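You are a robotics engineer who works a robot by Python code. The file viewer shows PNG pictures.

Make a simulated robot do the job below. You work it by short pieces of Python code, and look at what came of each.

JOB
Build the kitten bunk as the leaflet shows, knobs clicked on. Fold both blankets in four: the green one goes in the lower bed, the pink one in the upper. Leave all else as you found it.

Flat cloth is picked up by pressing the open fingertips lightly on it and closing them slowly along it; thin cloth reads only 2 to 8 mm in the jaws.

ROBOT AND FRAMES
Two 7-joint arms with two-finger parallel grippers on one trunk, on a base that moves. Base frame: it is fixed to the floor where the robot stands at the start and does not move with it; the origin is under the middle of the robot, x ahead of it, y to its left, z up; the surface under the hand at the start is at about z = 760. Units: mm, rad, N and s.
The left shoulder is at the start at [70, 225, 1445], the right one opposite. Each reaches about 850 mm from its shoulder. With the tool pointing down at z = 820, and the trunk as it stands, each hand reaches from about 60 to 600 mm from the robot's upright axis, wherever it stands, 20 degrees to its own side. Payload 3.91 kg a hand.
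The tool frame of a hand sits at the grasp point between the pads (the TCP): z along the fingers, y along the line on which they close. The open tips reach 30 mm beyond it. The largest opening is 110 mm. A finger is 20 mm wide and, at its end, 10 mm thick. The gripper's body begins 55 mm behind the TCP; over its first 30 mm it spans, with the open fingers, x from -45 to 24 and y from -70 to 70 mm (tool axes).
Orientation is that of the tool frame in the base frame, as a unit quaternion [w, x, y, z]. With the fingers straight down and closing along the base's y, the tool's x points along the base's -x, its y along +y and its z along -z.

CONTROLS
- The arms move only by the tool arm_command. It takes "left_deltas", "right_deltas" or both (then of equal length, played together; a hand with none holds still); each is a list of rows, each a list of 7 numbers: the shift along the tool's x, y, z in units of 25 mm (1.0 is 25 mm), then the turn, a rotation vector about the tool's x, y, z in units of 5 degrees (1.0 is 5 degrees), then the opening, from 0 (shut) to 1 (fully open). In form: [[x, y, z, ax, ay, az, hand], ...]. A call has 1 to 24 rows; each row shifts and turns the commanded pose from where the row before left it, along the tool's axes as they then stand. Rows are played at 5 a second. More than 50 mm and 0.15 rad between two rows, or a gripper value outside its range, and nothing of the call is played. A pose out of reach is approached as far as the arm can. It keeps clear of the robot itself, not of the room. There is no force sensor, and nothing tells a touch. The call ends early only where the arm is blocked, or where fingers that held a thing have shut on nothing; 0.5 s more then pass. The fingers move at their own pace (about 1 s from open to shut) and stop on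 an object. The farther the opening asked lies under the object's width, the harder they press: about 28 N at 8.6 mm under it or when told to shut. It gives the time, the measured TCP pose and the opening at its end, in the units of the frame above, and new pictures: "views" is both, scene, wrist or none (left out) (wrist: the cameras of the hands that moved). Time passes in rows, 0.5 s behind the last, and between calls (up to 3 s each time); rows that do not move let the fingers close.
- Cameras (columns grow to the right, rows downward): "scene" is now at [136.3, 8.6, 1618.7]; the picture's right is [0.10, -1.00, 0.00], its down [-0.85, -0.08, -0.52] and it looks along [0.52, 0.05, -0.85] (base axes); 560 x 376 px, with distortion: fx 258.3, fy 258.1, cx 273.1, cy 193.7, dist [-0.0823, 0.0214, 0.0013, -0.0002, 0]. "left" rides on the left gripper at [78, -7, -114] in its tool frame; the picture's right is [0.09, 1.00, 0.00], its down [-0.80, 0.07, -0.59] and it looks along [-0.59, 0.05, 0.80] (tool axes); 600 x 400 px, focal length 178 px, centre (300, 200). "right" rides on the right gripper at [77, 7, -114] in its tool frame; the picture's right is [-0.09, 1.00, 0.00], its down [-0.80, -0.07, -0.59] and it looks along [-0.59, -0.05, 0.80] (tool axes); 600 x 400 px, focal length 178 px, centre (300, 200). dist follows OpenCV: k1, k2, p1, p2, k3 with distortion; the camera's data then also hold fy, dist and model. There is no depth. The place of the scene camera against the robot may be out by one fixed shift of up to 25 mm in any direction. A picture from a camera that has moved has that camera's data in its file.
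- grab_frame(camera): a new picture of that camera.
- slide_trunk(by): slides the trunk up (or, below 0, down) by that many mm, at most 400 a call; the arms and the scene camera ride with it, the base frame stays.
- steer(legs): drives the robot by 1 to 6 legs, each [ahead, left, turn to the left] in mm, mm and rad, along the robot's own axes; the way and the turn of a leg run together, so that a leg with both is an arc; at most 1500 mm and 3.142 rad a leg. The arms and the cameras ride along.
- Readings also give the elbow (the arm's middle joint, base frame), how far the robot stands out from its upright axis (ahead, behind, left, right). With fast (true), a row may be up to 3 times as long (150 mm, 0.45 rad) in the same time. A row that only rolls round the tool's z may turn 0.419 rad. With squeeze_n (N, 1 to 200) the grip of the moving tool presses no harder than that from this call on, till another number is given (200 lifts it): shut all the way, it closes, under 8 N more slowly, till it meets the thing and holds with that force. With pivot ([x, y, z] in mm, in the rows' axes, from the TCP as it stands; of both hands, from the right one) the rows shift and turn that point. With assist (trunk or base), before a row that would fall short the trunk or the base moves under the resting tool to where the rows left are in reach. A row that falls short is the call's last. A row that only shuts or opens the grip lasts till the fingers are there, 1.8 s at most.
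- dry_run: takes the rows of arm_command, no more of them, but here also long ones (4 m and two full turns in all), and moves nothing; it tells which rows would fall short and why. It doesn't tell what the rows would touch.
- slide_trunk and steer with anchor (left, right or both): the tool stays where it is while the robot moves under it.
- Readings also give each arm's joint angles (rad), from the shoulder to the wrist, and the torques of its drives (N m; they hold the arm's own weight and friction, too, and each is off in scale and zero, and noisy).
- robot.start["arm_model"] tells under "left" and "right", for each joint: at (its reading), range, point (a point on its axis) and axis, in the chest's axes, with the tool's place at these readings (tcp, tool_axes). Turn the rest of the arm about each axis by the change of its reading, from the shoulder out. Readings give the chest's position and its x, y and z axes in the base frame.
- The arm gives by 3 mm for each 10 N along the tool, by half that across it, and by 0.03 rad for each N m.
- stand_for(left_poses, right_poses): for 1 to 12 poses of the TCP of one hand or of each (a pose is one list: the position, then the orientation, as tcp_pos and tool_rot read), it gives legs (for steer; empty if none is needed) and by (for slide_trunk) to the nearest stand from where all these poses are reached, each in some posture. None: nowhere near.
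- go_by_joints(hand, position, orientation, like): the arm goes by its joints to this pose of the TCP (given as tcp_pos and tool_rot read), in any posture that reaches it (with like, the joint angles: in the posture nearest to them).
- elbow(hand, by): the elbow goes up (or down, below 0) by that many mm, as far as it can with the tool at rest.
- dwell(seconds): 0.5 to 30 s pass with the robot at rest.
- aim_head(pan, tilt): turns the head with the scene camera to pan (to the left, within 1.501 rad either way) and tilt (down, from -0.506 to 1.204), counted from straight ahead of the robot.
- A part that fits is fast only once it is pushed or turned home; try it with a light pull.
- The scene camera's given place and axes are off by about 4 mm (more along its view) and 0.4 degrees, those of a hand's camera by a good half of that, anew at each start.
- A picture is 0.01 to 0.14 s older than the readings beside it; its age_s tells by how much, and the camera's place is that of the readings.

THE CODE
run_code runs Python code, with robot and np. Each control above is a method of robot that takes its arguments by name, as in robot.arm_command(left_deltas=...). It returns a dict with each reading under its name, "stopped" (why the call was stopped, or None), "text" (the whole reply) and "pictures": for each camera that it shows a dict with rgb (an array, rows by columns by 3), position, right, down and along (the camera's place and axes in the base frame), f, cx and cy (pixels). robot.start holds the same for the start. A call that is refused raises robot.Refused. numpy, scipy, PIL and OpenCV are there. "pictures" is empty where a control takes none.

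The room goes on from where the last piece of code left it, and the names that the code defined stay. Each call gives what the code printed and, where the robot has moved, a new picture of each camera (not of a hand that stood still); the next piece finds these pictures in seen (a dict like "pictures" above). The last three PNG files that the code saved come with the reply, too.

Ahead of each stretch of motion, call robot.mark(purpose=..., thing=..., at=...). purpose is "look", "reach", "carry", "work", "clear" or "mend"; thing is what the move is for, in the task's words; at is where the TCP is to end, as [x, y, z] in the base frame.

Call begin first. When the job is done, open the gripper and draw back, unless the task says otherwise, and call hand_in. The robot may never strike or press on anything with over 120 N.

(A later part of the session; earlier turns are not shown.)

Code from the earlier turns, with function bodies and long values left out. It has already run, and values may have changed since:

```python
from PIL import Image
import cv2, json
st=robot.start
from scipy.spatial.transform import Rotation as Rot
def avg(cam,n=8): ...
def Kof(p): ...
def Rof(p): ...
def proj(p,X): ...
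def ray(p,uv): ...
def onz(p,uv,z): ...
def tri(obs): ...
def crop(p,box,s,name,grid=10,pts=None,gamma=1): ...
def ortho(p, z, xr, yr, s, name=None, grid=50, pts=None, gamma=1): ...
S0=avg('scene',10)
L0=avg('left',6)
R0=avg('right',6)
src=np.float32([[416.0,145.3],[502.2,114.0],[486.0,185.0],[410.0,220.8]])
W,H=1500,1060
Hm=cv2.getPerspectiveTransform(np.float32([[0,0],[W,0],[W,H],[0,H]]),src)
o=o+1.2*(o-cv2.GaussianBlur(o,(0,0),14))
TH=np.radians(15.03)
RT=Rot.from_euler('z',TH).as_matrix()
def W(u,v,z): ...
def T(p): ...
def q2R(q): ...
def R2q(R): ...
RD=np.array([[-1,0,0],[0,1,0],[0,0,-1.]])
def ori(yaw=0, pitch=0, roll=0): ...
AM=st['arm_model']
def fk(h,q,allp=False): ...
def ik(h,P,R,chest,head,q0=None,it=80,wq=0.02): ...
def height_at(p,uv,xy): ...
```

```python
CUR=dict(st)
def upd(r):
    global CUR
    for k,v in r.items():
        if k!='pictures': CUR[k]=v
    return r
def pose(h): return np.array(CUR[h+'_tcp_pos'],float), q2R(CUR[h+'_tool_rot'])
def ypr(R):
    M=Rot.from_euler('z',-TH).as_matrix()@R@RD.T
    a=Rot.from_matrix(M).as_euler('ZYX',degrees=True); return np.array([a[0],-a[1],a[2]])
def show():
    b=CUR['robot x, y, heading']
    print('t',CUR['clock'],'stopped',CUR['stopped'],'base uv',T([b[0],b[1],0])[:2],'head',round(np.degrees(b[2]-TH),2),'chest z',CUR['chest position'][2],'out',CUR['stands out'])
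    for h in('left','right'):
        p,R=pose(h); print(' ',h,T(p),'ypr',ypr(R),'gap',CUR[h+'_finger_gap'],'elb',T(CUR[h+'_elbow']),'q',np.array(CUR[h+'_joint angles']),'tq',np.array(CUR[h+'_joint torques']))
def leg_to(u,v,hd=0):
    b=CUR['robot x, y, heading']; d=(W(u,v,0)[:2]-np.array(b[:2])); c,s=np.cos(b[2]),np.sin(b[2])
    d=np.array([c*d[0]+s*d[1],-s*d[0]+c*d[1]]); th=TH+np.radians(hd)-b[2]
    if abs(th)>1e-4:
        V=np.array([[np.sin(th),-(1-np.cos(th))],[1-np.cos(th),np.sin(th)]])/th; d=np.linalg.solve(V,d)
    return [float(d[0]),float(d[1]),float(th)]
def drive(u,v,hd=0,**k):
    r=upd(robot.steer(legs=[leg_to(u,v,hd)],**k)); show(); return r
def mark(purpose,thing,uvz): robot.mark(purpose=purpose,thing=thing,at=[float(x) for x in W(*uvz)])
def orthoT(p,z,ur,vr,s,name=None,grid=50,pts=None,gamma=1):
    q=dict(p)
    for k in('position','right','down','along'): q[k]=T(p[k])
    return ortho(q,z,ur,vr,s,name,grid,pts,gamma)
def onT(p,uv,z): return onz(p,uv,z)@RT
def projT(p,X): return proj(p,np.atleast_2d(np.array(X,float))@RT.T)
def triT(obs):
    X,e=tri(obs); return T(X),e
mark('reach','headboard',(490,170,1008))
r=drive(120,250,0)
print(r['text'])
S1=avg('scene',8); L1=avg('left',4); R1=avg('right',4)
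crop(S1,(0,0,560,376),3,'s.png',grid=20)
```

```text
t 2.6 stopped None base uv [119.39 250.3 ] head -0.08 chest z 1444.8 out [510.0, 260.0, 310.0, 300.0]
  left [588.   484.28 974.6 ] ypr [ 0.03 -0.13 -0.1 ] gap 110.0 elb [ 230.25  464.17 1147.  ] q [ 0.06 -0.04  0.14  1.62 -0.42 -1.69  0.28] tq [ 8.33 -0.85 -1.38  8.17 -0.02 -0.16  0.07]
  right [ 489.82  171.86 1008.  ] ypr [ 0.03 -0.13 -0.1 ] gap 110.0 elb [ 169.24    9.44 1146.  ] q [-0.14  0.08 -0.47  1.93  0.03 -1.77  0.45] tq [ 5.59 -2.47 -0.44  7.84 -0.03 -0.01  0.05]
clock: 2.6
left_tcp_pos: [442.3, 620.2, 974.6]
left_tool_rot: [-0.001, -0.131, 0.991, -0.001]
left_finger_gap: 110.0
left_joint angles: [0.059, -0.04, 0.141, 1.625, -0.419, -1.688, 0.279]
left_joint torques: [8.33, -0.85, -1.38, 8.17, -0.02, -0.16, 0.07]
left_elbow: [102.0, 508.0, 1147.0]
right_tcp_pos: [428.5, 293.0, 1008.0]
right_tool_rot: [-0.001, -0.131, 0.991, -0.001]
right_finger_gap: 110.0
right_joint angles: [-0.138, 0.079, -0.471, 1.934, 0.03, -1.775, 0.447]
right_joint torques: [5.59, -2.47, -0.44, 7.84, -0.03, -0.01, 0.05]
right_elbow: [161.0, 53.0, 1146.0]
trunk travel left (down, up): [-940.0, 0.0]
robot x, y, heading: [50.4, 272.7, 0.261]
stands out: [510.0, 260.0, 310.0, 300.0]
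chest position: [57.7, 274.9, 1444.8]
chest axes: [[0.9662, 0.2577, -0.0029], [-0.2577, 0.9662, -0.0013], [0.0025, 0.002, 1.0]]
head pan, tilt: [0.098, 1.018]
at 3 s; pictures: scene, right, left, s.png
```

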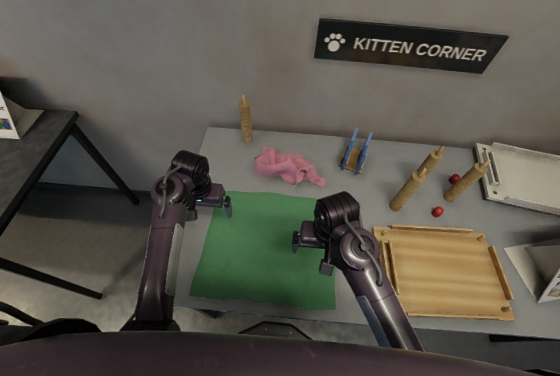

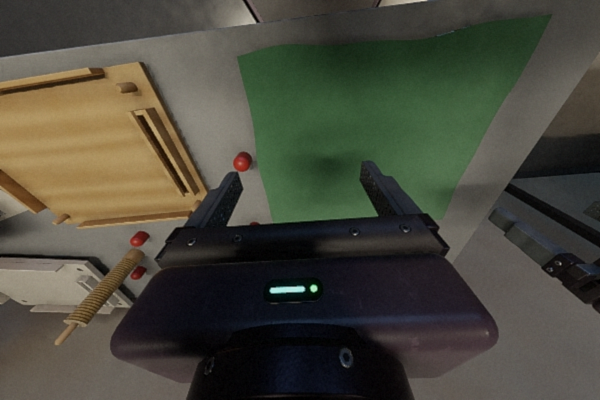

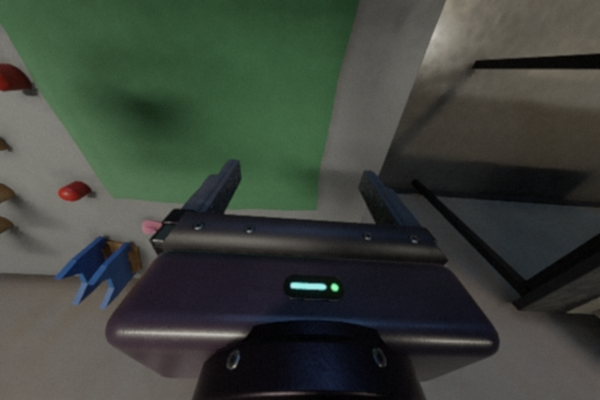

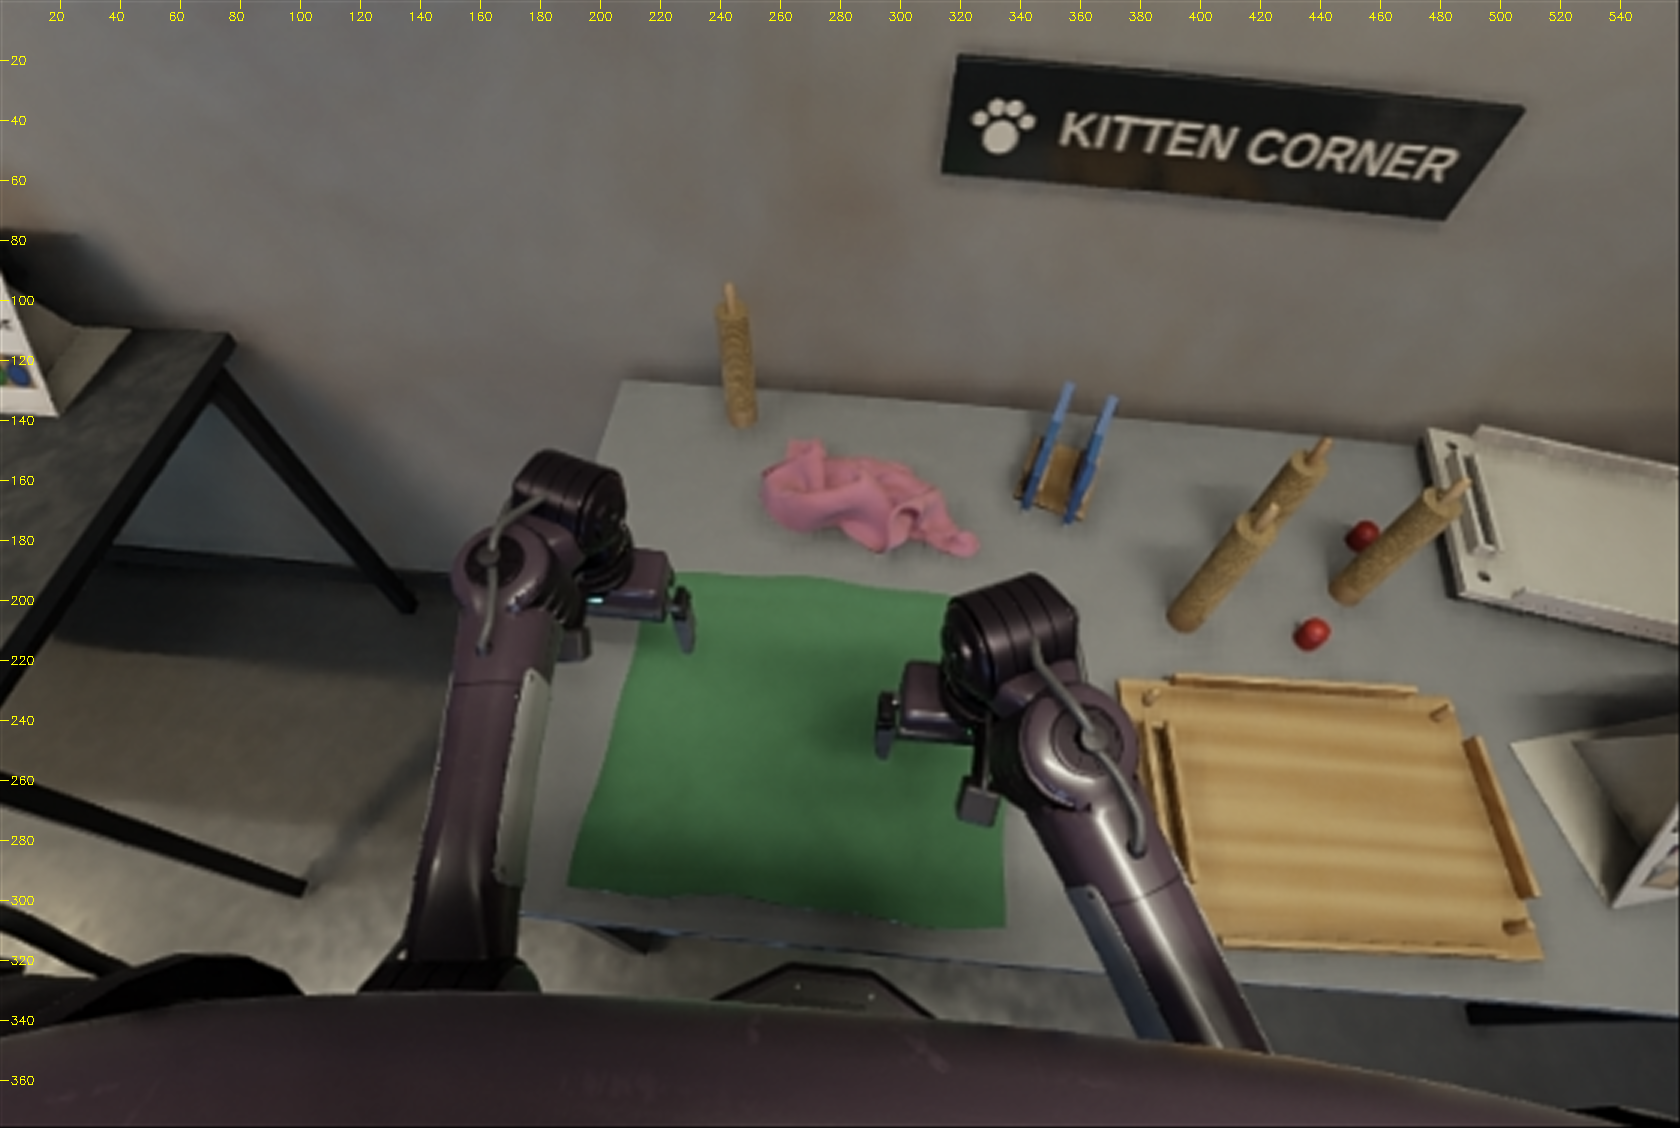

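```python
a=crop(S0,(215,95,265,155),12,None,grid=5); b=crop(S1,(330,120,380,180),12,None,grid=5); c=crop(L1,(50,230,150,315),8.47,None,grid=10)
Hh=min(a.shape[0],b.shape[0],c.shape[0])
Image.fromarray(np.hstack([a[:Hh],b[:Hh],c[:Hh]])).save('a.png')
crop(R1,(0,40,280,360),4.4,'r.png',grid=10,gamma=0.8)
orthoT(S1,758,(300,1200),(-900,700),1.05,'o.png')
```

```text
at 3 s; pictures: r.png, o.png
```

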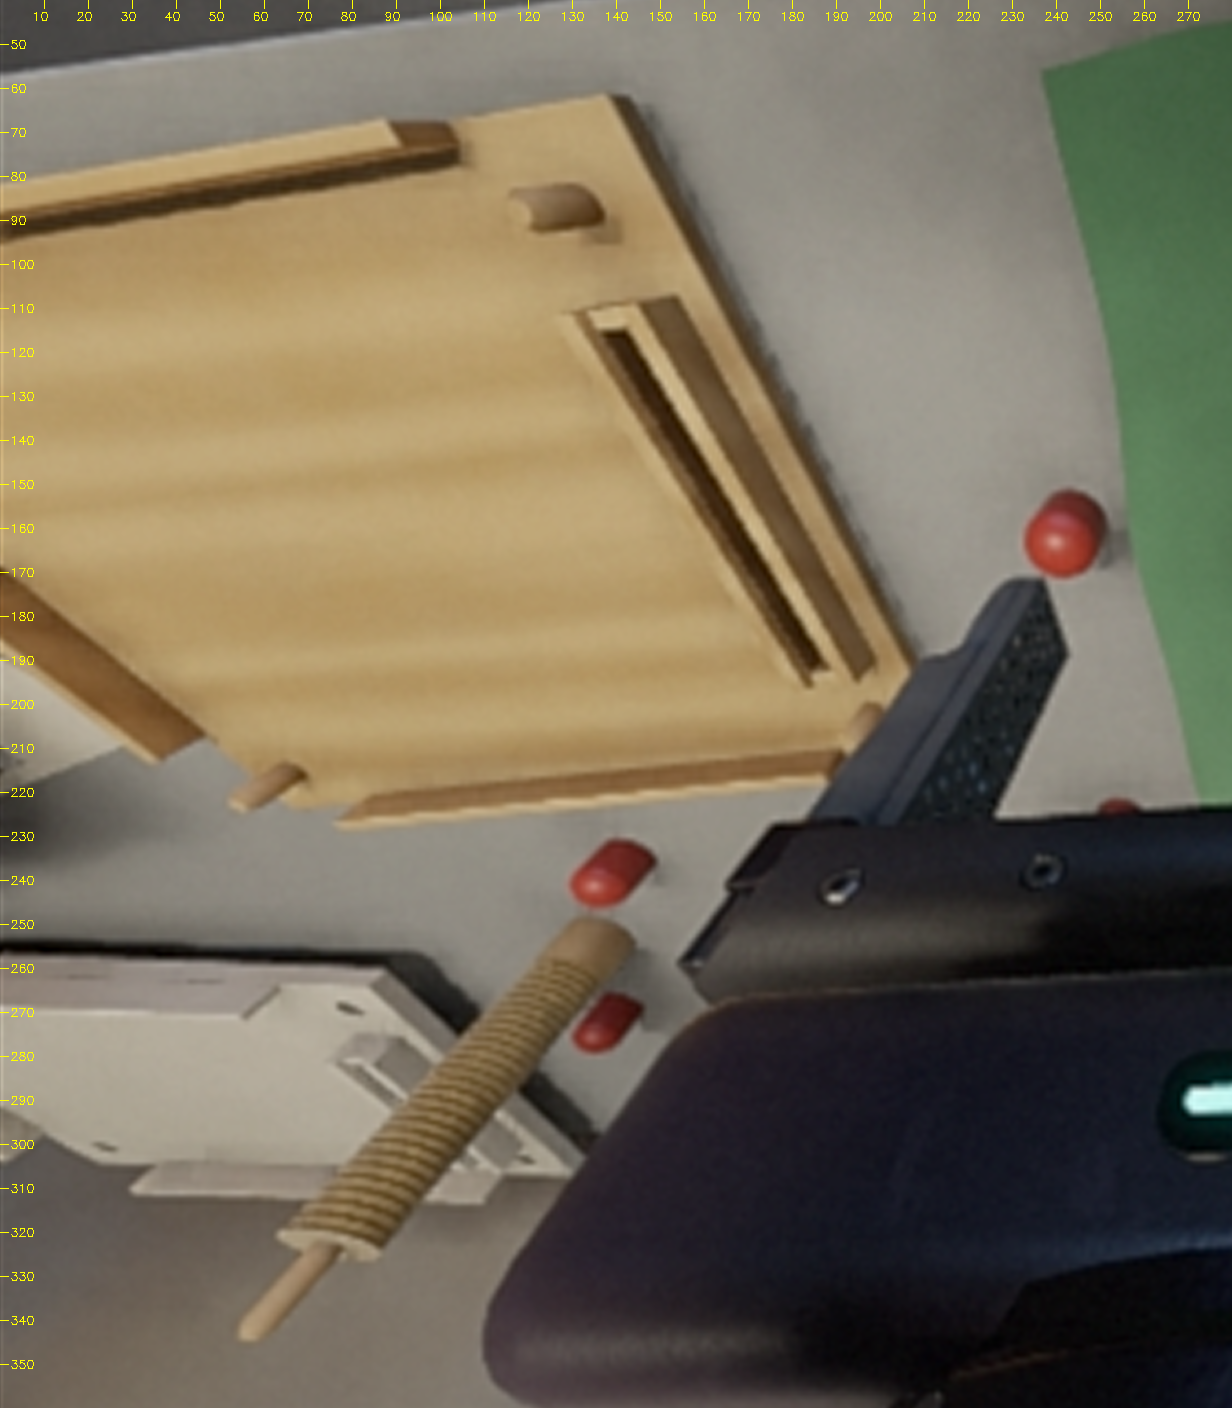

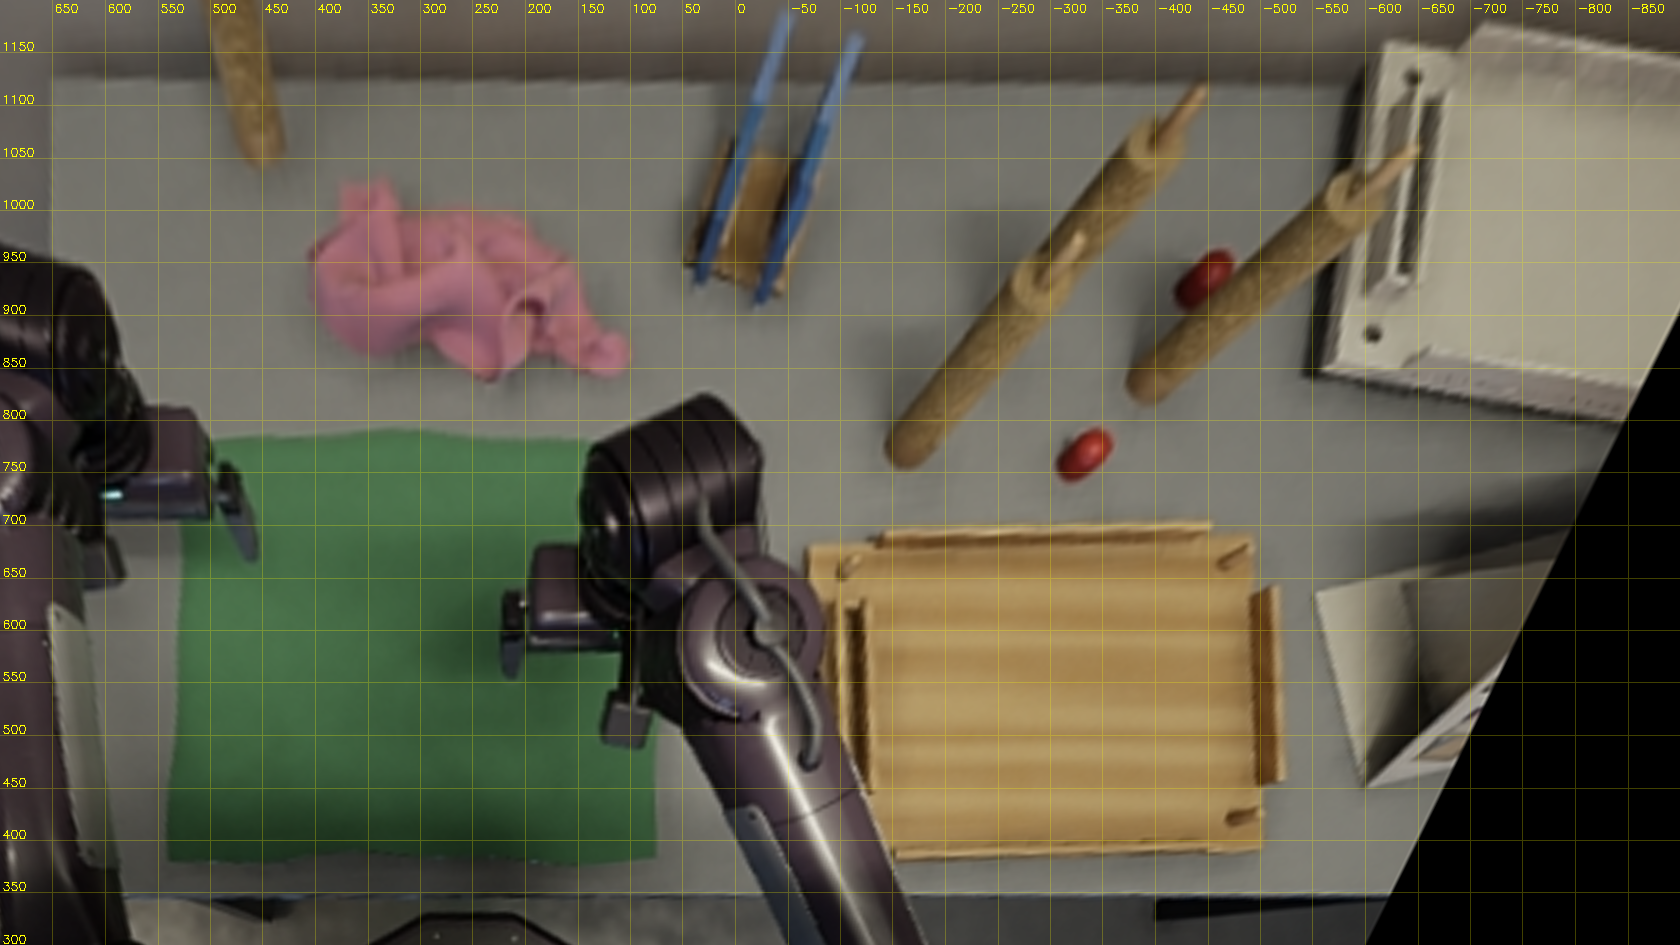

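View /workdir/runs/start0/a.png

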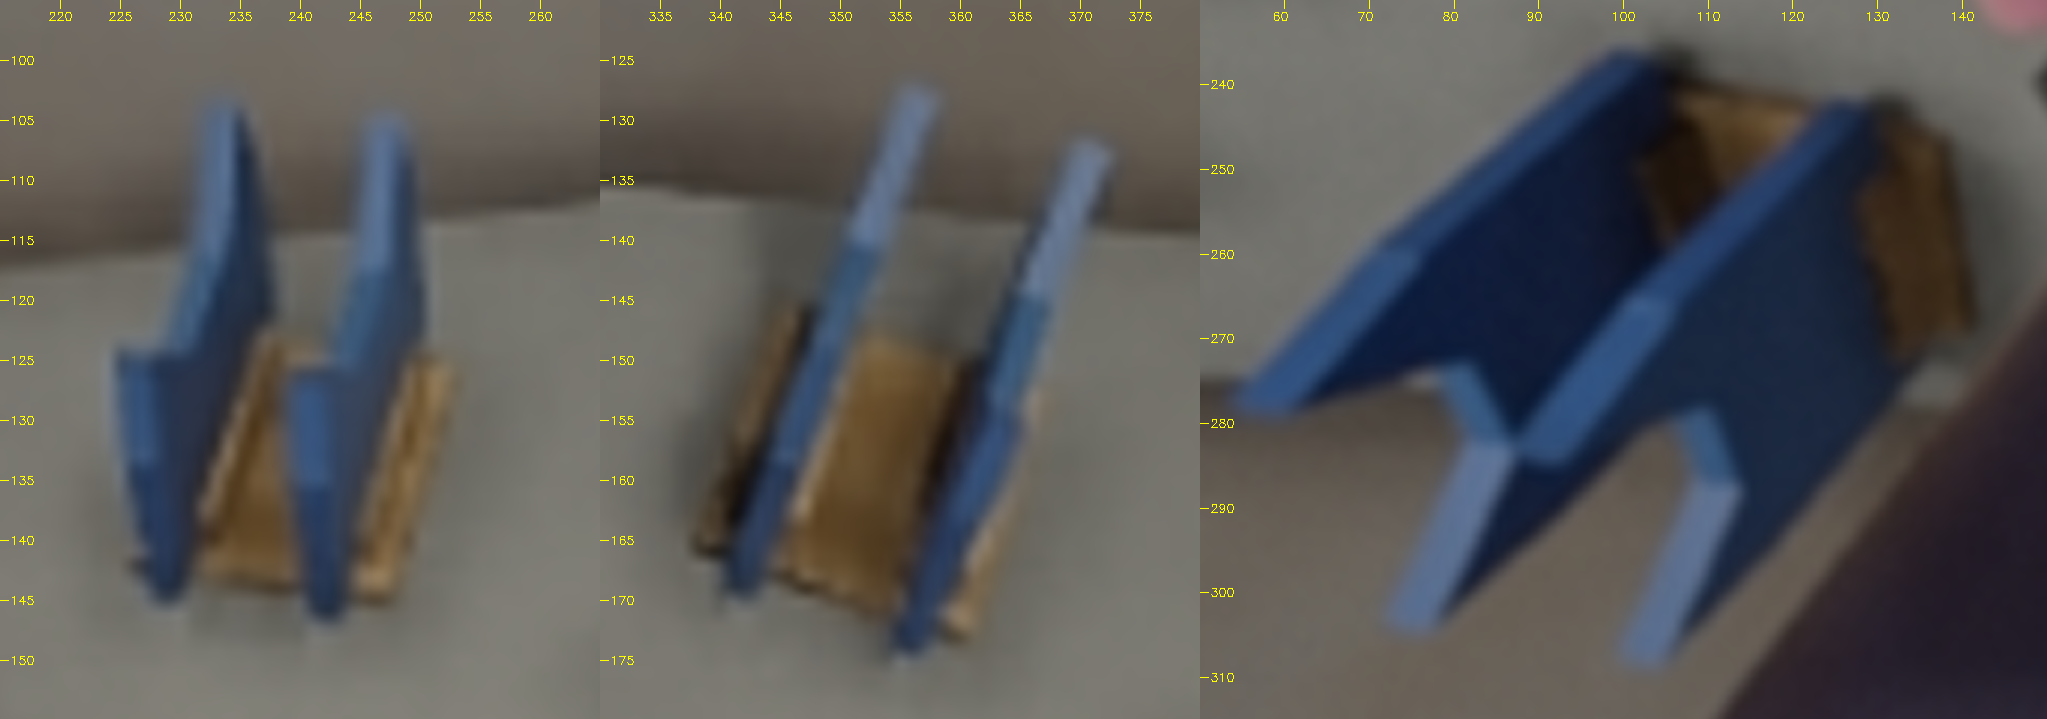

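```python
F={
'R_nb':[(S0,(242,146.5)),(S1,(355.8,174.3)),(L1,(100.5,236.3))],
'R_ns':[(S0,(241,135.8)),(S1,(359.7,163.5)),(L1,(73.5,259.5))],
'R_nt':[(S0,(240.7,125.8)),(S1,(363.2,154.5)),(L1,(57,278.5))],
'R_fv':[(S0,(245.6,117.5)),(S1,(366,144.5)),(L1,(84.5,282.5))],
'R_ft':[(S0,(247,104.7)),(S1,(371.3,132)),(L1,(74.5,304.5))],
'L_nb':[(S0,(228.8,145)),(S1,(341.7,169.5)),(L1,(126.5,242))],
'L_ns':[(S0,(227.3,133.8)),(S1,(345.2,158.5)),(L1,(104,265.5))],
'L_nt':[(S0,(226,124.3)),(S1,(348.5,149)),(L1,(90,284))],
'L_fv':[(S0,(232,116.3)),(S1,(351.8,140.5)),(L1,(111.3,287))],
'L_ft':[(S0,(233.5,103.3)),(S1,(356.8,127.5)),(L1,(102.3,308.3))],
'bedNL':[(L0,(157.5,52.3)),(R0,(357,125.8)),(R1,(138.3,61.6))],
'gNR':[(L0,(267,34)),(R0,(441.5,97.5)),(R1,(236.7,56.2))],
'pegNLtop':[(L0,(137.5,83.3)),(R0,(348.5,152)),(R1,(118,88.3))],
'pegFRtop':[(L0,(80.5,238.5)),(R1,(54,222.8))],
'P3tip':[(L0,(89.5,367.5)),(R1,(57,343.5)),(S0,(341.3,106)),(S1,(488.7,160))],
}
for k,v in F.items():
    X,e=triT(v); print(k,X,e)
# base of the robot
print(tri([(S0,(265,321.5)),(R0,(335,52.5))]),tri([(S0,(290,323)),(R0,(299,56))]))
```

```text
R_nb [910.6  -19.93 764.88] [array([0.3, 0.4]), array([-0.5, -0.8]), array([-0.7, -0.5])]
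R_ns [911.59 -19.86 833.38] [array([-0.4, -0.1]), array([ 0.3, -0.6]), array([ 0. , -1.3])]
R_nt [925.42 -23.94 873.4 ] [array([-0.4,  0.4]), array([ 0.5, -0.9]), array([ 0.1, -1.1])]
R_fv [1011.49  -51.76  837.59] [array([0. , 0.3]), array([-0.1, -0.7]), array([-0.4, -0.6])]
R_ft [1049.42  -65.22  874.92] [array([0. , 0.3]), array([-0.4, -1.1]), array([-0.7, -1.2])]
L_nb [929.61  36.94 764.3 ] [array([0.3, 0.5]), array([-0.4, -0.8]), array([-0.6, -0.3])]
L_ns [932.53  35.75 832.49] [array([-0.3,  0.1]), array([ 0.2, -0.8]), array([-0.1, -1.2])]
L_nt [945.06  33.06 873.64] [array([-0. ,  0.2]), array([-0.1, -0.6]), array([-0.3, -0.6])]
L_fv [1028.83    6.16  837.49] [array([0.1, 0.4]), array([-0.3, -0.9]), array([-0.6, -0.7])]
L_ft [1069.36   -8.    874.14] [array([0.1, 0.4]), array([-0.4, -1.1]), array([-0.7, -1. ])]
bedNL [379.69 -72.3  768.36] [array([-0.7,  0.1]), array([-0. ,  0.5]), array([ 0.6, -0.7])]
gNR [386.36  80.49 756.6 ] [array([-1.1,  0.5]), array([0.2, 0.1]), array([ 0.9, -0.4])]
pegNLtop [ 410.21 -101.07  799.99] [array([-0.5,  0.8]), array([0. , 0.2]), array([ 0.4, -0.9])]
pegFRtop [ 710.23 -571.01  741.83] [array([-0.4,  0.1]), array([ 0.4, -0.1])]
P3tip [ 844.24 -396.13  994.68] [array([-0.7, -2. ]), array([-2.4, -0.4]), array([-0.7, -0.3]), array([-0.6, -1.5])]
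(array([248.47,  60.79, 257.31]), [array([-0.5, -0.6]), array([-0.7, -0.8])]) (array([250.43, -67.37, 240.95]), [array([0.9, 0.5]), array([1.2, 0.5])])
at 3 s; pictures: none, as the robot has not moved
```

```python
def chest_at(u,v,z,hd=0):
    h=TH+np.radians(hd); return W(u,v,z)+np.array([7.5*np.cos(h),7.5*np.sin(h),0]),h
rng=np.random.default_rng(0)
def reach(h,P,R,u,v,z,hd=0,tries=5):
    c,hh=chest_at(u,v,z,hd); best=None
    for k in range(tries):
        q0=np.array(AM[h]['at']) if k==0 else np.array([0.6,0.5,0,1.2,0,-1.2,0])+rng.normal(0,.4,7)
        q,e,er=ik(h,W(*P),R,c,hh,q0)
        if best is None or e+er*300<best[1]+best[2]*300: best=(q,e,er)
        if e<1 and er<.01: break
    return best
for u in (150,200,250,300):
    for z in (1345,1245,1145):
        out=[]
        for pitch in (0,20,30):
            q,e,er=reach('right',(987,-45,825),ori(-18.4,pitch),u,250,z,tries=2); out.append('%d:%4.0f/%.2f el%.2f'%(pitch,e,er,q[3]))
        for pitch in (45,60,80):
            q,e,er=reach('left',(1072,454,930),ori(0,pitch),u,250,z,tries=2); out.append('P4 %d:%4.0f/%.2f el%.2f'%(pitch,e,er,q[3]))
        print(u,z,' | '.join(out))
```

```text
150 1345 0: 241/0.34 el1.34 | 20: 176/0.24 el1.04 | 30: 157/0.13 el1.04 | P4 45: 179/0.06 el1.03 | P4 60: 135/0.02 el0.83 | P4 80: 144/0.08 el0.87
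150 1245 0: 170/0.29 el1.09 | 20:  99/0.14 el0.78 | 30:  84/0.10 el0.77 | P4 45: 109/0.10 el0.81 | P4 60:  78/0.01 el0.57 | P4 80:  76/0.04 el0.59
150 1145 0: 154/0.29 el1.16 | 20:  69/0.12 el0.68 | 30:  37/0.05 el0.49 | P4 45:  71/0.09 el0.62 | P4 60:  54/0.04 el0.64 | P4 80:  33/0.01 el0.44
200 1345 0: 157/0.26 el1.04 | 20: 103/0.14 el0.74 | 30:  87/0.11 el0.74 | P4 45:  85/0.06 el0.71 | P4 60:  67/0.01 el0.59 | P4 80:  85/0.06 el0.72
200 1245 0: 124/0.22 el1.06 | 20:  45/0.05 el0.51 | 30:  26/0.04 el0.21 | P4 45:  39/0.04 el0.54 | P4 60:  11/0.00 el0.23 | P4 80:  12/0.01 el0.16
200 1145 0:  85/0.17 el0.87 | 20:  18/0.02 el0.34 | 30:   0/0.00 el0.59 | P4 45:  17/0.03 el0.18 | P4 60:   0/0.00 el0.56 | P4 80:   0/0.00 el0.65
250 1345 0: 121/0.20 el1.04 | 20:  41/0.04 el0.46 | 30:  33/0.05 el0.34 | P4 45:  19/0.01 el0.21 | P4 60:   5/0.00 el0.13 | P4 80:  22/0.02 el0.28
250 1245 0:  45/0.09 el0.53 | 20:   0/0.00 el0.49 | 30:   0/0.00 el0.75 | P4 45:   0/0.00 el0.62 | P4 60:   0/0.00 el0.79 | P4 80:   0/0.00 el0.75
250 1145 0:  20/0.01 el0.30 | 20:   0/0.00 el0.83 | 30:   0/0.00 el1.03 | P4 45:   0/0.00 el0.82 | P4 60:   0/0.00 el1.02 | P4 80:   0/0.00 el1.06
300 1345 0:  41/0.07 el0.50 | 20:   0/0.00 el0.48 | 30:   0/0.00 el0.70 | P4 45:   0/0.00 el0.73 | P4 60:   0/0.00 el0.81 | P4 80:   0/0.00 el0.63
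300 1245 0:   0/0.00 el0.29 | 20:   0/0.00 el0.96 | 30:   0/0.00 el1.10 | P4 45:   0/0.00 el1.04 | P4 60:   0/0.00 el1.14 | P4 80:   0/0.00 el1.09
300 1145 0:   0/0.00 el0.72 | 20:   0/0.00 el1.18 | 30:   0/0.00 el1.32 | P4 45:   0/0.00 el1.18 | P4 60:   0/0.00 el1.31 | P4 80:   0/0.00 el1.34
at 3 s; pictures: none, as the robot has not moved
```

```python
from scipy.spatial.transform import Slerp
GRIP={'left':1.0,'right':1.0}
CMD={}
def dense(P0,R0,g0,wps,rad=40):
    Ps=[P0]+[W(*w[0]) if w[0] is not None else None for w in wps]; Rs=[R0]+[w[1] for w in wps]; gs=[g0]+[(w[2] if len(w)>2 else None) for w in wps]
    for i in range(1,len(Ps)):
        if Ps[i] is None: Ps[i]=Ps[i-1]
        if Rs[i] is None: Rs[i]=Rs[i-1]
        if gs[i] is None: gs[i]=gs[i-1]
    Ps=np.array(Ps); rr=Rot.from_matrix(np.array(Rs)); n=len(Ps)-1
    L=np.array([max(np.linalg.norm(Ps[i+1]-Ps[i]),(rr[i].inv()*rr[i+1]).magnitude()*300,1e-3) for i in range(n)])
    S=np.r_[0,np.cumsum(L)]; sl=Slerp(S,rr)
    def lin(s):
        s=min(max(s,0),S[-1]); return np.array([np.interp(s,S,Ps[:,k]) for k in range(3)])
    def f(t):
        s=t*S[-1]; P=lin(s); R=sl(min(max(s,0),S[-1]))
        for i in range(1,n):
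            r=min(rad,L[i-1]/2,L[i]/2)
            if r>0 and abs(s-S[i])<r:
                a=(s-S[i]+r)/(2*r); P=(1-a)**2*lin(S[i]-r)+2*a*(1-a)*Ps[i]+a*a*lin(S[i]+r)
                ra=(rr[i].inv()*sl(max(S[i]-r,0))).as_rotvec(); rb=(rr[i].inv()*sl(min(S[i]+r,S[-1]))).as_rotvec()
                R=rr[i]*Rot.from_rotvec((1-a)**2*ra+a*a*rb)
        return P,R.as_matrix(),float(np.interp(s,S,gs))
    return f,S[-1]
def ease(n,a=0.25,b=0.3):
    t=(np.arange(n)+.5)/n; v=np.minimum(1,np.minimum(t/a if a else 1,(1-t)/b if b else 1)); v=np.sin(v*np.pi/2)
    return np.cumsum(v)/v.sum()
def rows_from(P,R,seq):
    rows=[]
    for P2,R2,g in seq:
        d=R.T@(P2-P); w=Rot.from_matrix(R.T@R2).as_rotvec()
        rows.append([float(x) for x in np.r_[d/25,np.degrees(w)/5,np.clip(g,0,1)]]); P,R=P2,R2
    return rows
def plan(left=None,right=None,speed=36,n=None,rad=40,cmd=False,a=0.25,b=0.3,hold=0):
    fs={};Lm=0
    for h,w in(('left',left),('right',right)):
        if w is None: continue
        P,R=CMD[h] if cmd else pose(h)
        f,L=dense(P,R,GRIP[h],w,rad); fs[h]=(f,P,R); Lm=max(Lm,L)
    if n is None: n=int(max(2,np.ceil(Lm/speed*1.25))); n=min(n,24-hold)
    while True:
        ts=list(ease(n,a,b))+[1.0]*hold; out={};seqs={}
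        for h,(f,P,R) in fs.items():
            seqs[h]=[f(t) for t in ts]; out[h]=rows_from(P,R,seqs[h])
        A=np.array(sum(out.values(),[]))
        if np.linalg.norm(A[:,:3],axis=1).max()<1.96 and np.linalg.norm(A[:,3:6],axis=1).max()<1.69: break
        n+=1
    return out,seqs
def play(out,seqs,dry=False,**k):
    n=len(next(iter(out.values())))
    if dry:
        r=robot.dry_run(**{h+'_deltas':v[:24] for h,v in out.items()}); print('rows',n,r['text']); return r
    for i in range(0,n,24):
        r=upd(robot.arm_command(**{h+'_deltas':v[i:i+24] for h,v in out.items()},**k))
        if r['stopped']: print('STOPPED:',r['text'][:600]); break
    for h,s in seqs.items():
        CMD[h]=(s[-1][0],s[-1][1]); GRIP[h]=s[-1][2]
    return r
def move(left=None,right=None,dry=False,quiet=False,kw={},**k):
    out,seqs=plan(left,right,**k); r=play(out,seqs,dry,**kw)
    if not dry and not quiet: show()
    return r
mark('reach','headboard',(600,60,960))
args=dict(left=[((560,500,960),ori(-90),0.55)],right=[((600,60,960),ori(-18,20),0.4)])
move(**args,dry=True)
r=move(**args)
L2=avg('left',4);R2=avg('right',4);S2=avg('scene',6)
crop(L2,(0,0,600,400),2.6,'l.png',grid=20,gamma=0.6)
```

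```text
rows 17 left hand would fall short: row 4, 5, 6, 7, 8, 9, 10, 11, 12, 13, 14, 15, 16 (row 4: the arm would meet the robot's body; short by 2.0 mm and 0.087 rad; another posture of the arm reaches the last pose; with assist the robot looks for a place from which the rows are in reach)
t 5.4 stopped None base uv [119.37 250.2 ] head -0.08 chest z 1444.6 out [510.0, 260.0, 330.0, 310.0]
  left [583.53 484.97 974.2 ] ypr [-9.87 -0.34  0.02] gap 101.0 elb [ 240.28  455.26 1148.  ] q [ 0.09 -0.07  0.24  1.59 -0.79 -1.71  0.37] tq [ 8.58 -0.34 -1.57  8.05 -0.04 -0.08  0.08]
  right [508.72 150.84 999.6 ] ypr [-3.18  3.28 -0.57] gap 98.0 elb [ 171.73   -0.55 1146.  ] q [-0.13  0.11 -0.44  1.91  0.04 -1.7   0.46] tq [ 6.28 -2.11  0.01  7.47 -0.03  0.07  0.01]
at 5 s; pictures: scene, right, left, l.png
```

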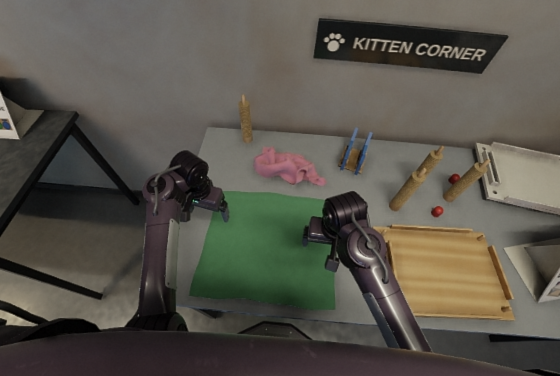

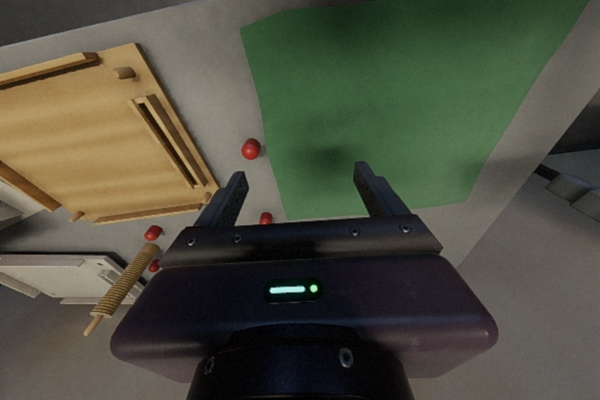

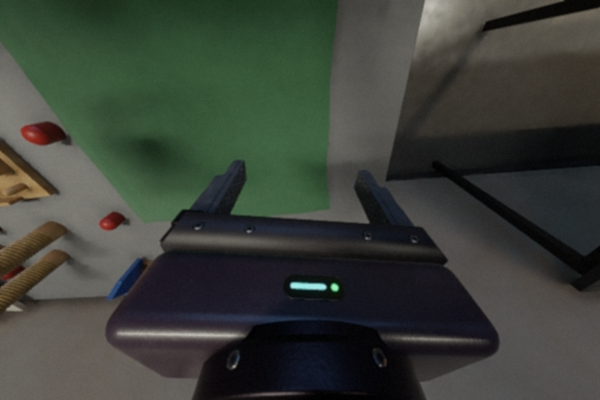

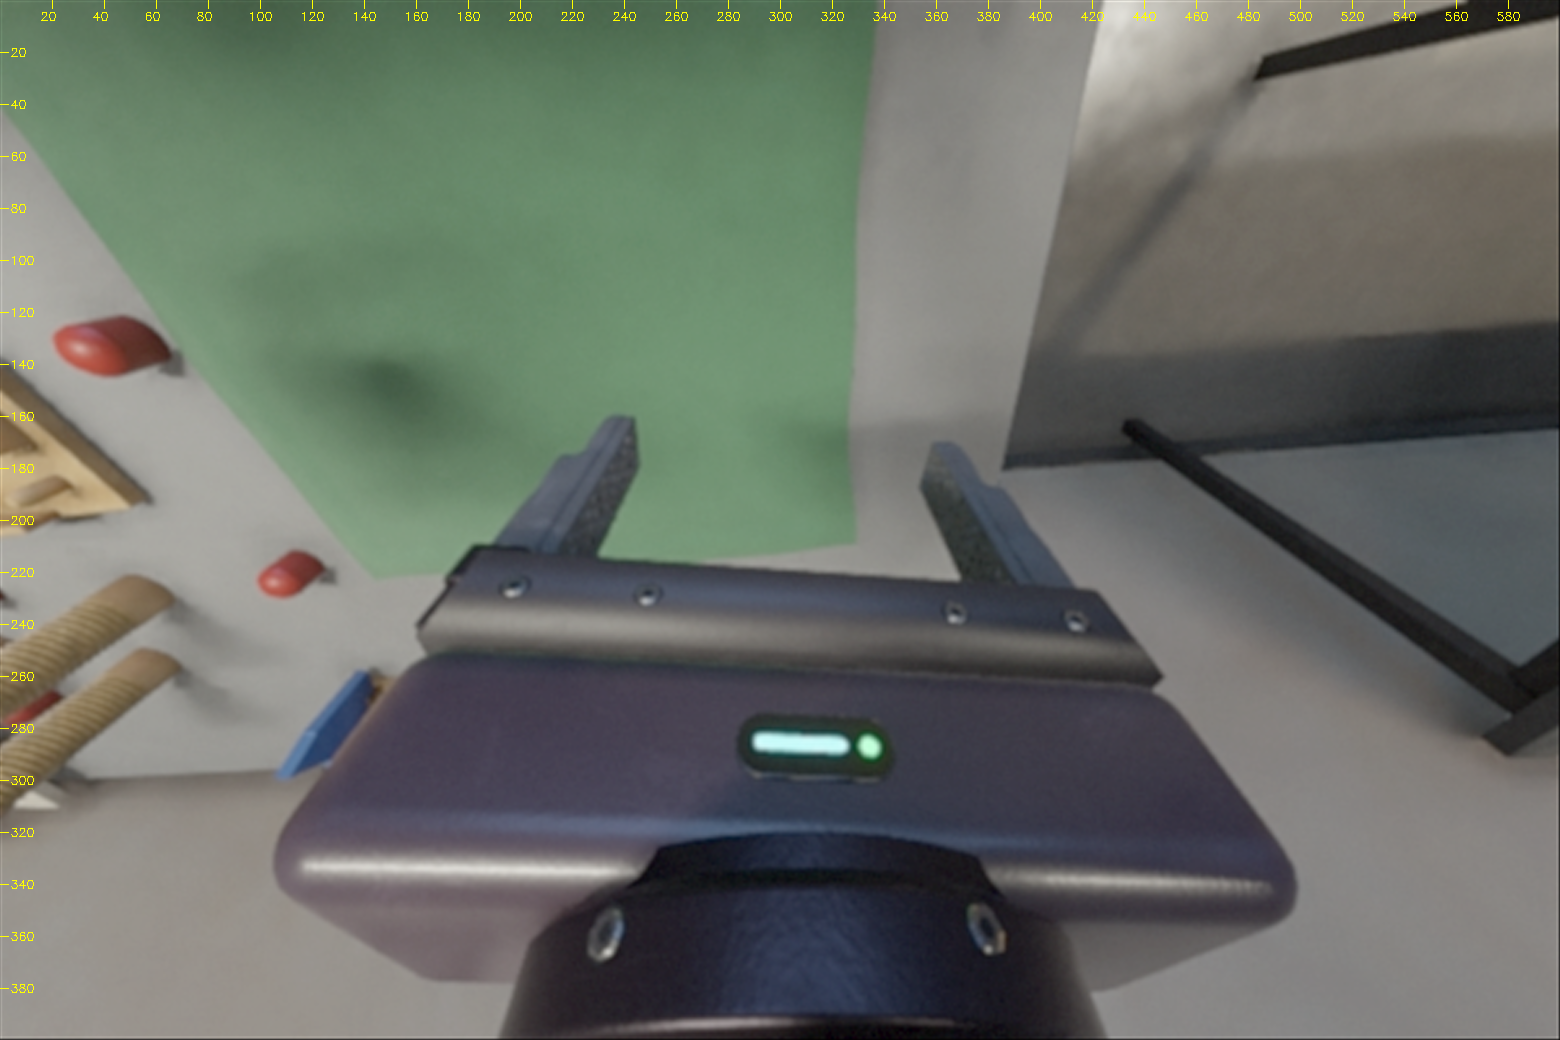

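```python
def okdry(out):
    r=robot.dry_run(**{h+'_deltas':v[:24] for h,v in out.items()})
    return ('short' not in r['text']), r['text']
def move(left=None,right=None,dry=False,quiet=False,force=False,kw={},**k):
    out,seqs=plan(left,right,**k); ok,txt=okdry(out); n=len(next(iter(out.values())))
    if dry: print('rows',n,txt); return ok
    if not ok and not force: raise RuntimeError('dry run: '+txt)
    r=play(out,seqs,False,**kw)
    if not quiet: print('rows',n); show()
    return r
GRIP={'left':101/110,'right':98/110}
move(left=[((640,500,900),ori(-10),0.7),((680,510,880),ori(-90),0.55)],right=[((600,60,960),ori(-18,20),0.4)],dry=True)
move(left=[((680,510,880),ori(-90),0.55)],dry=True)
move(left=[((600,500,900),ori(-10),0.7),((600,510,880),ori(-90),0.55)],dry=True)
```

```text
rows 18 every row is in reach
rows 15 every row is in reach
rows 18 every row is in reach
at 5 s; pictures: scene
```

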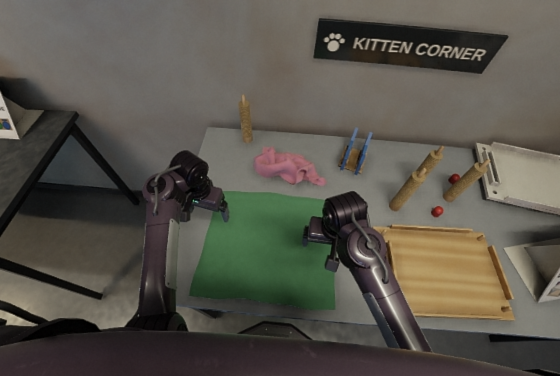

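```python
mark('reach','headboard',(620,50,950))
r=move(left=[((590,510,885),ori(-90),0.55)],right=[((620,50,950),ori(-18,20),0.4)])
L2=avg('left',4);R2=avg('right',4);S2=avg('scene',6)
crop(L2,(0,0,600,400),2.6,'l.png',grid=20,gamma=0.6)
```

```text
rows 15
t 8.8 stopped None base uv [119.37 250.2 ] head -0.08 chest z 1444.5 out [530.0, 260.0, 380.0, 340.0]
  left [590.63 509.88 884.6 ] ypr [-89.92  -0.     0.  ] gap 61.0 elb [ 281.06  568.57 1173.  ] q [ 0.24  0.33 -0.15  1.18 -1.1  -1.17 -0.42] tq [10.47  2.71  3.78  6.8   0.03 -0.11  0.1 ]
  right [619.82  49.04 951.  ] ypr [-18.33  20.28   0.24] gap 44.0 elb [ 206.47  -25.41 1148.  ] q [-0.02  0.18 -0.29  1.64  0.13 -1.28  0.52] tq [ 9.34 -0.22  0.87  7.54  0.2   0.38  0.06]
at 9 s; pictures: scene, right, left, l.png
```

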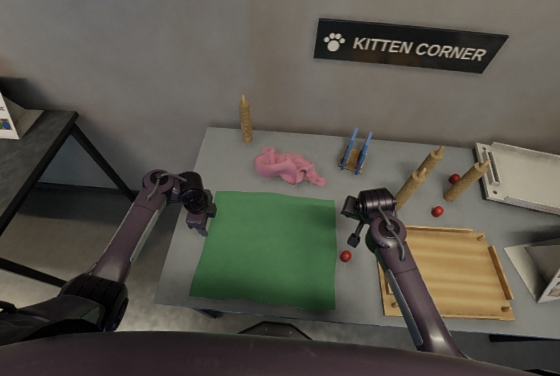

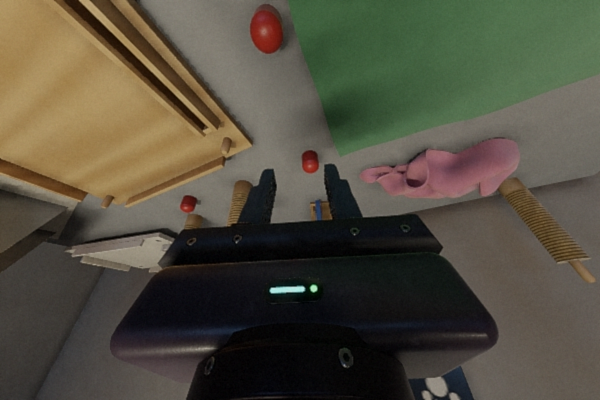

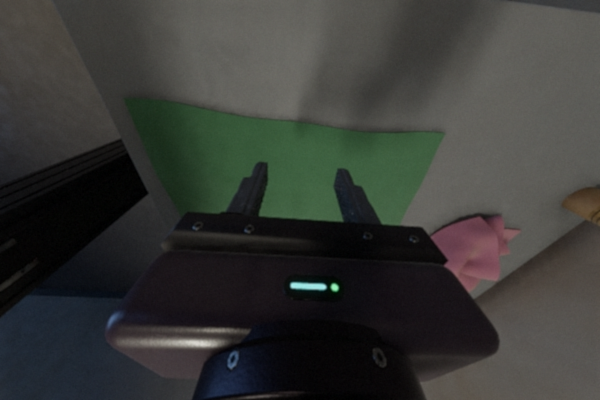

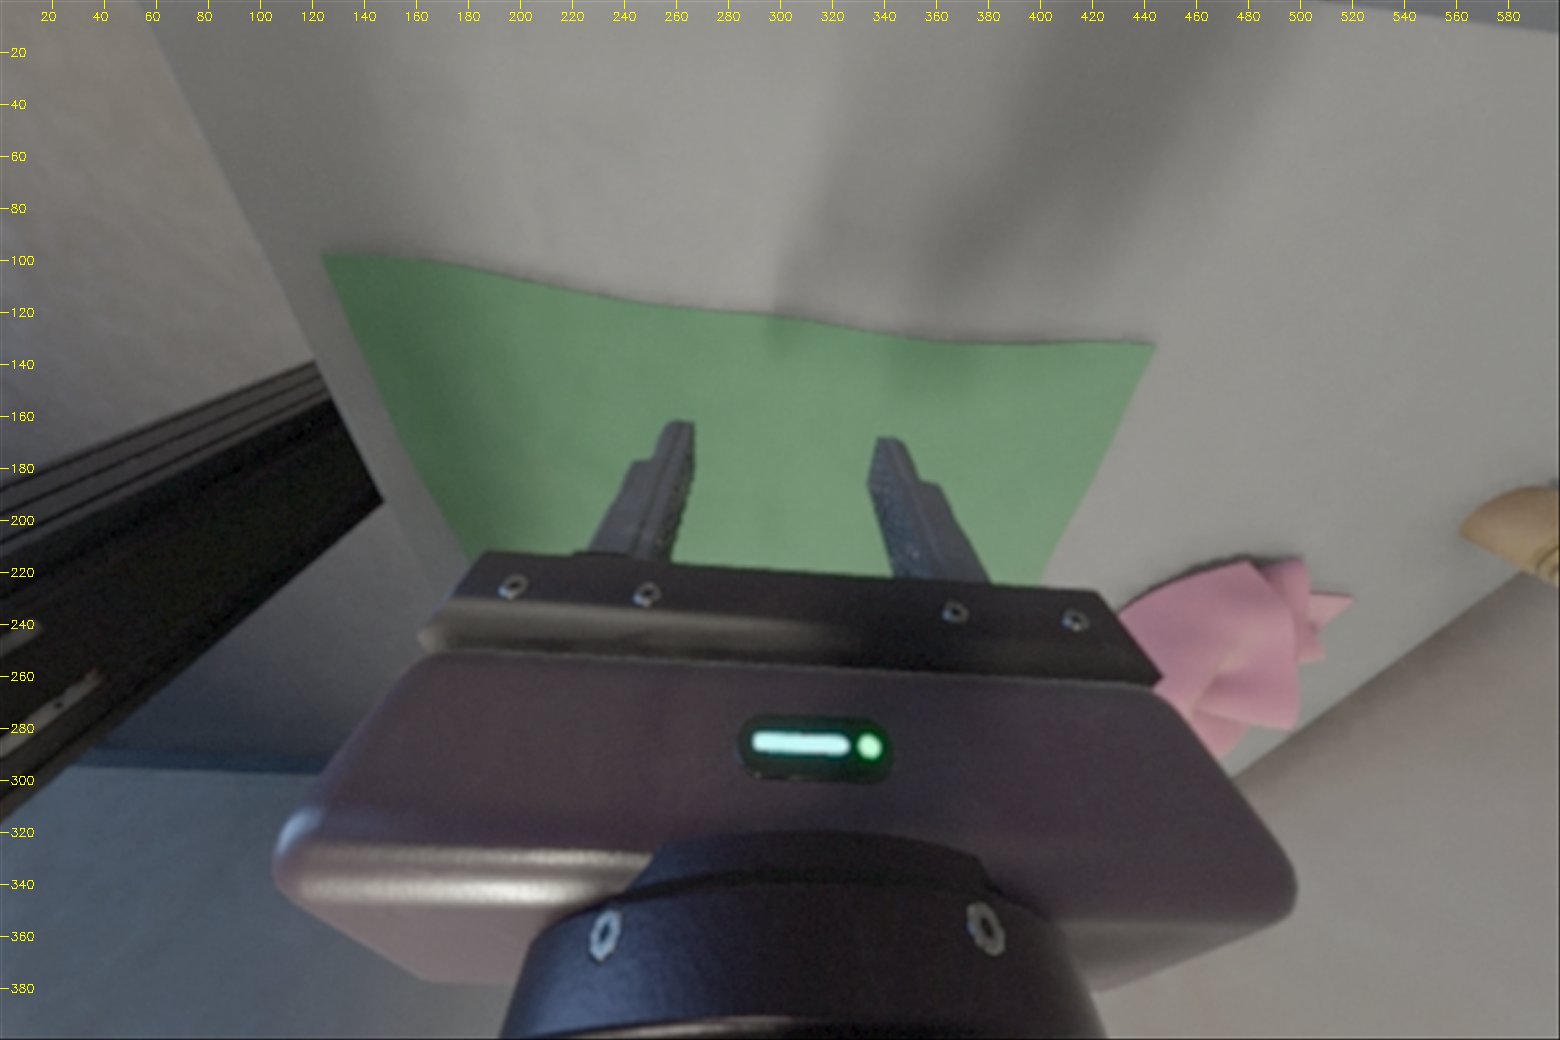

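```python
o=T(L2['position']); print(o)
for nm,uvs in dict(frontR=[(147,193),(0,315)],backL=[(120,139),(0,183)],mid=[(128,153),(0,213)]).items():
    for uv in uvs:
        d=T(ray(L2,uv)[0]); 
        print(nm,uv,[ (o+d*((vv-o[1])/d[1])).round(0) for vv in (170,200,250,300,330)])
for uv in [(147,193),(58,0),(178,215)]: print(onT(L2,uv,757))
crop(L2,(0,120,200,340),6,'l.png',grid=10,gamma=0.45)
```

```text
[583.39 587.82 998.1 ]
frontR (147, 193) [array([ 55., 170., 458.]), array([ 93., 200., 496.]), array([156., 250., 561.]), array([219., 300., 626.]), array([257., 330., 665.])]
frontR (0, 315) [array([ 60., 170., 860.]), array([ 98., 200., 870.]), array([161., 250., 887.]), array([223., 300., 903.]), array([261., 330., 913.])]
backL (120, 139) [array([-418.,  170.,  -29.]), array([-346.,  200.,   44.]), array([-226.,  250.,  167.]), array([-107.,  300.,  290.]), array([-35., 330., 364.])]
backL (0, 183) [array([-439.,  170.,  462.]), array([-365.,  200.,  500.]), array([-243.,  250.,  564.]), array([-121.,  300.,  629.]), array([-47., 330., 667.])]
mid (128, 153) [array([-247.,  170.,  142.]), array([-187.,  200.,  203.]), array([-88., 250., 306.]), array([ 11., 300., 408.]), array([ 71., 330., 470.])]
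mid (0, 213) [array([-261.,  170.,  604.]), array([-200.,  200.,  632.]), array([-99., 250., 679.]), array([  2., 300., 727.]), array([ 63., 330., 755.])]
[[347.71 401.41 757.  ]]
[[356.2  618.15 757.  ]]
[[383.29 356.59 757.  ]]
at 9 s; pictures: l.png
```

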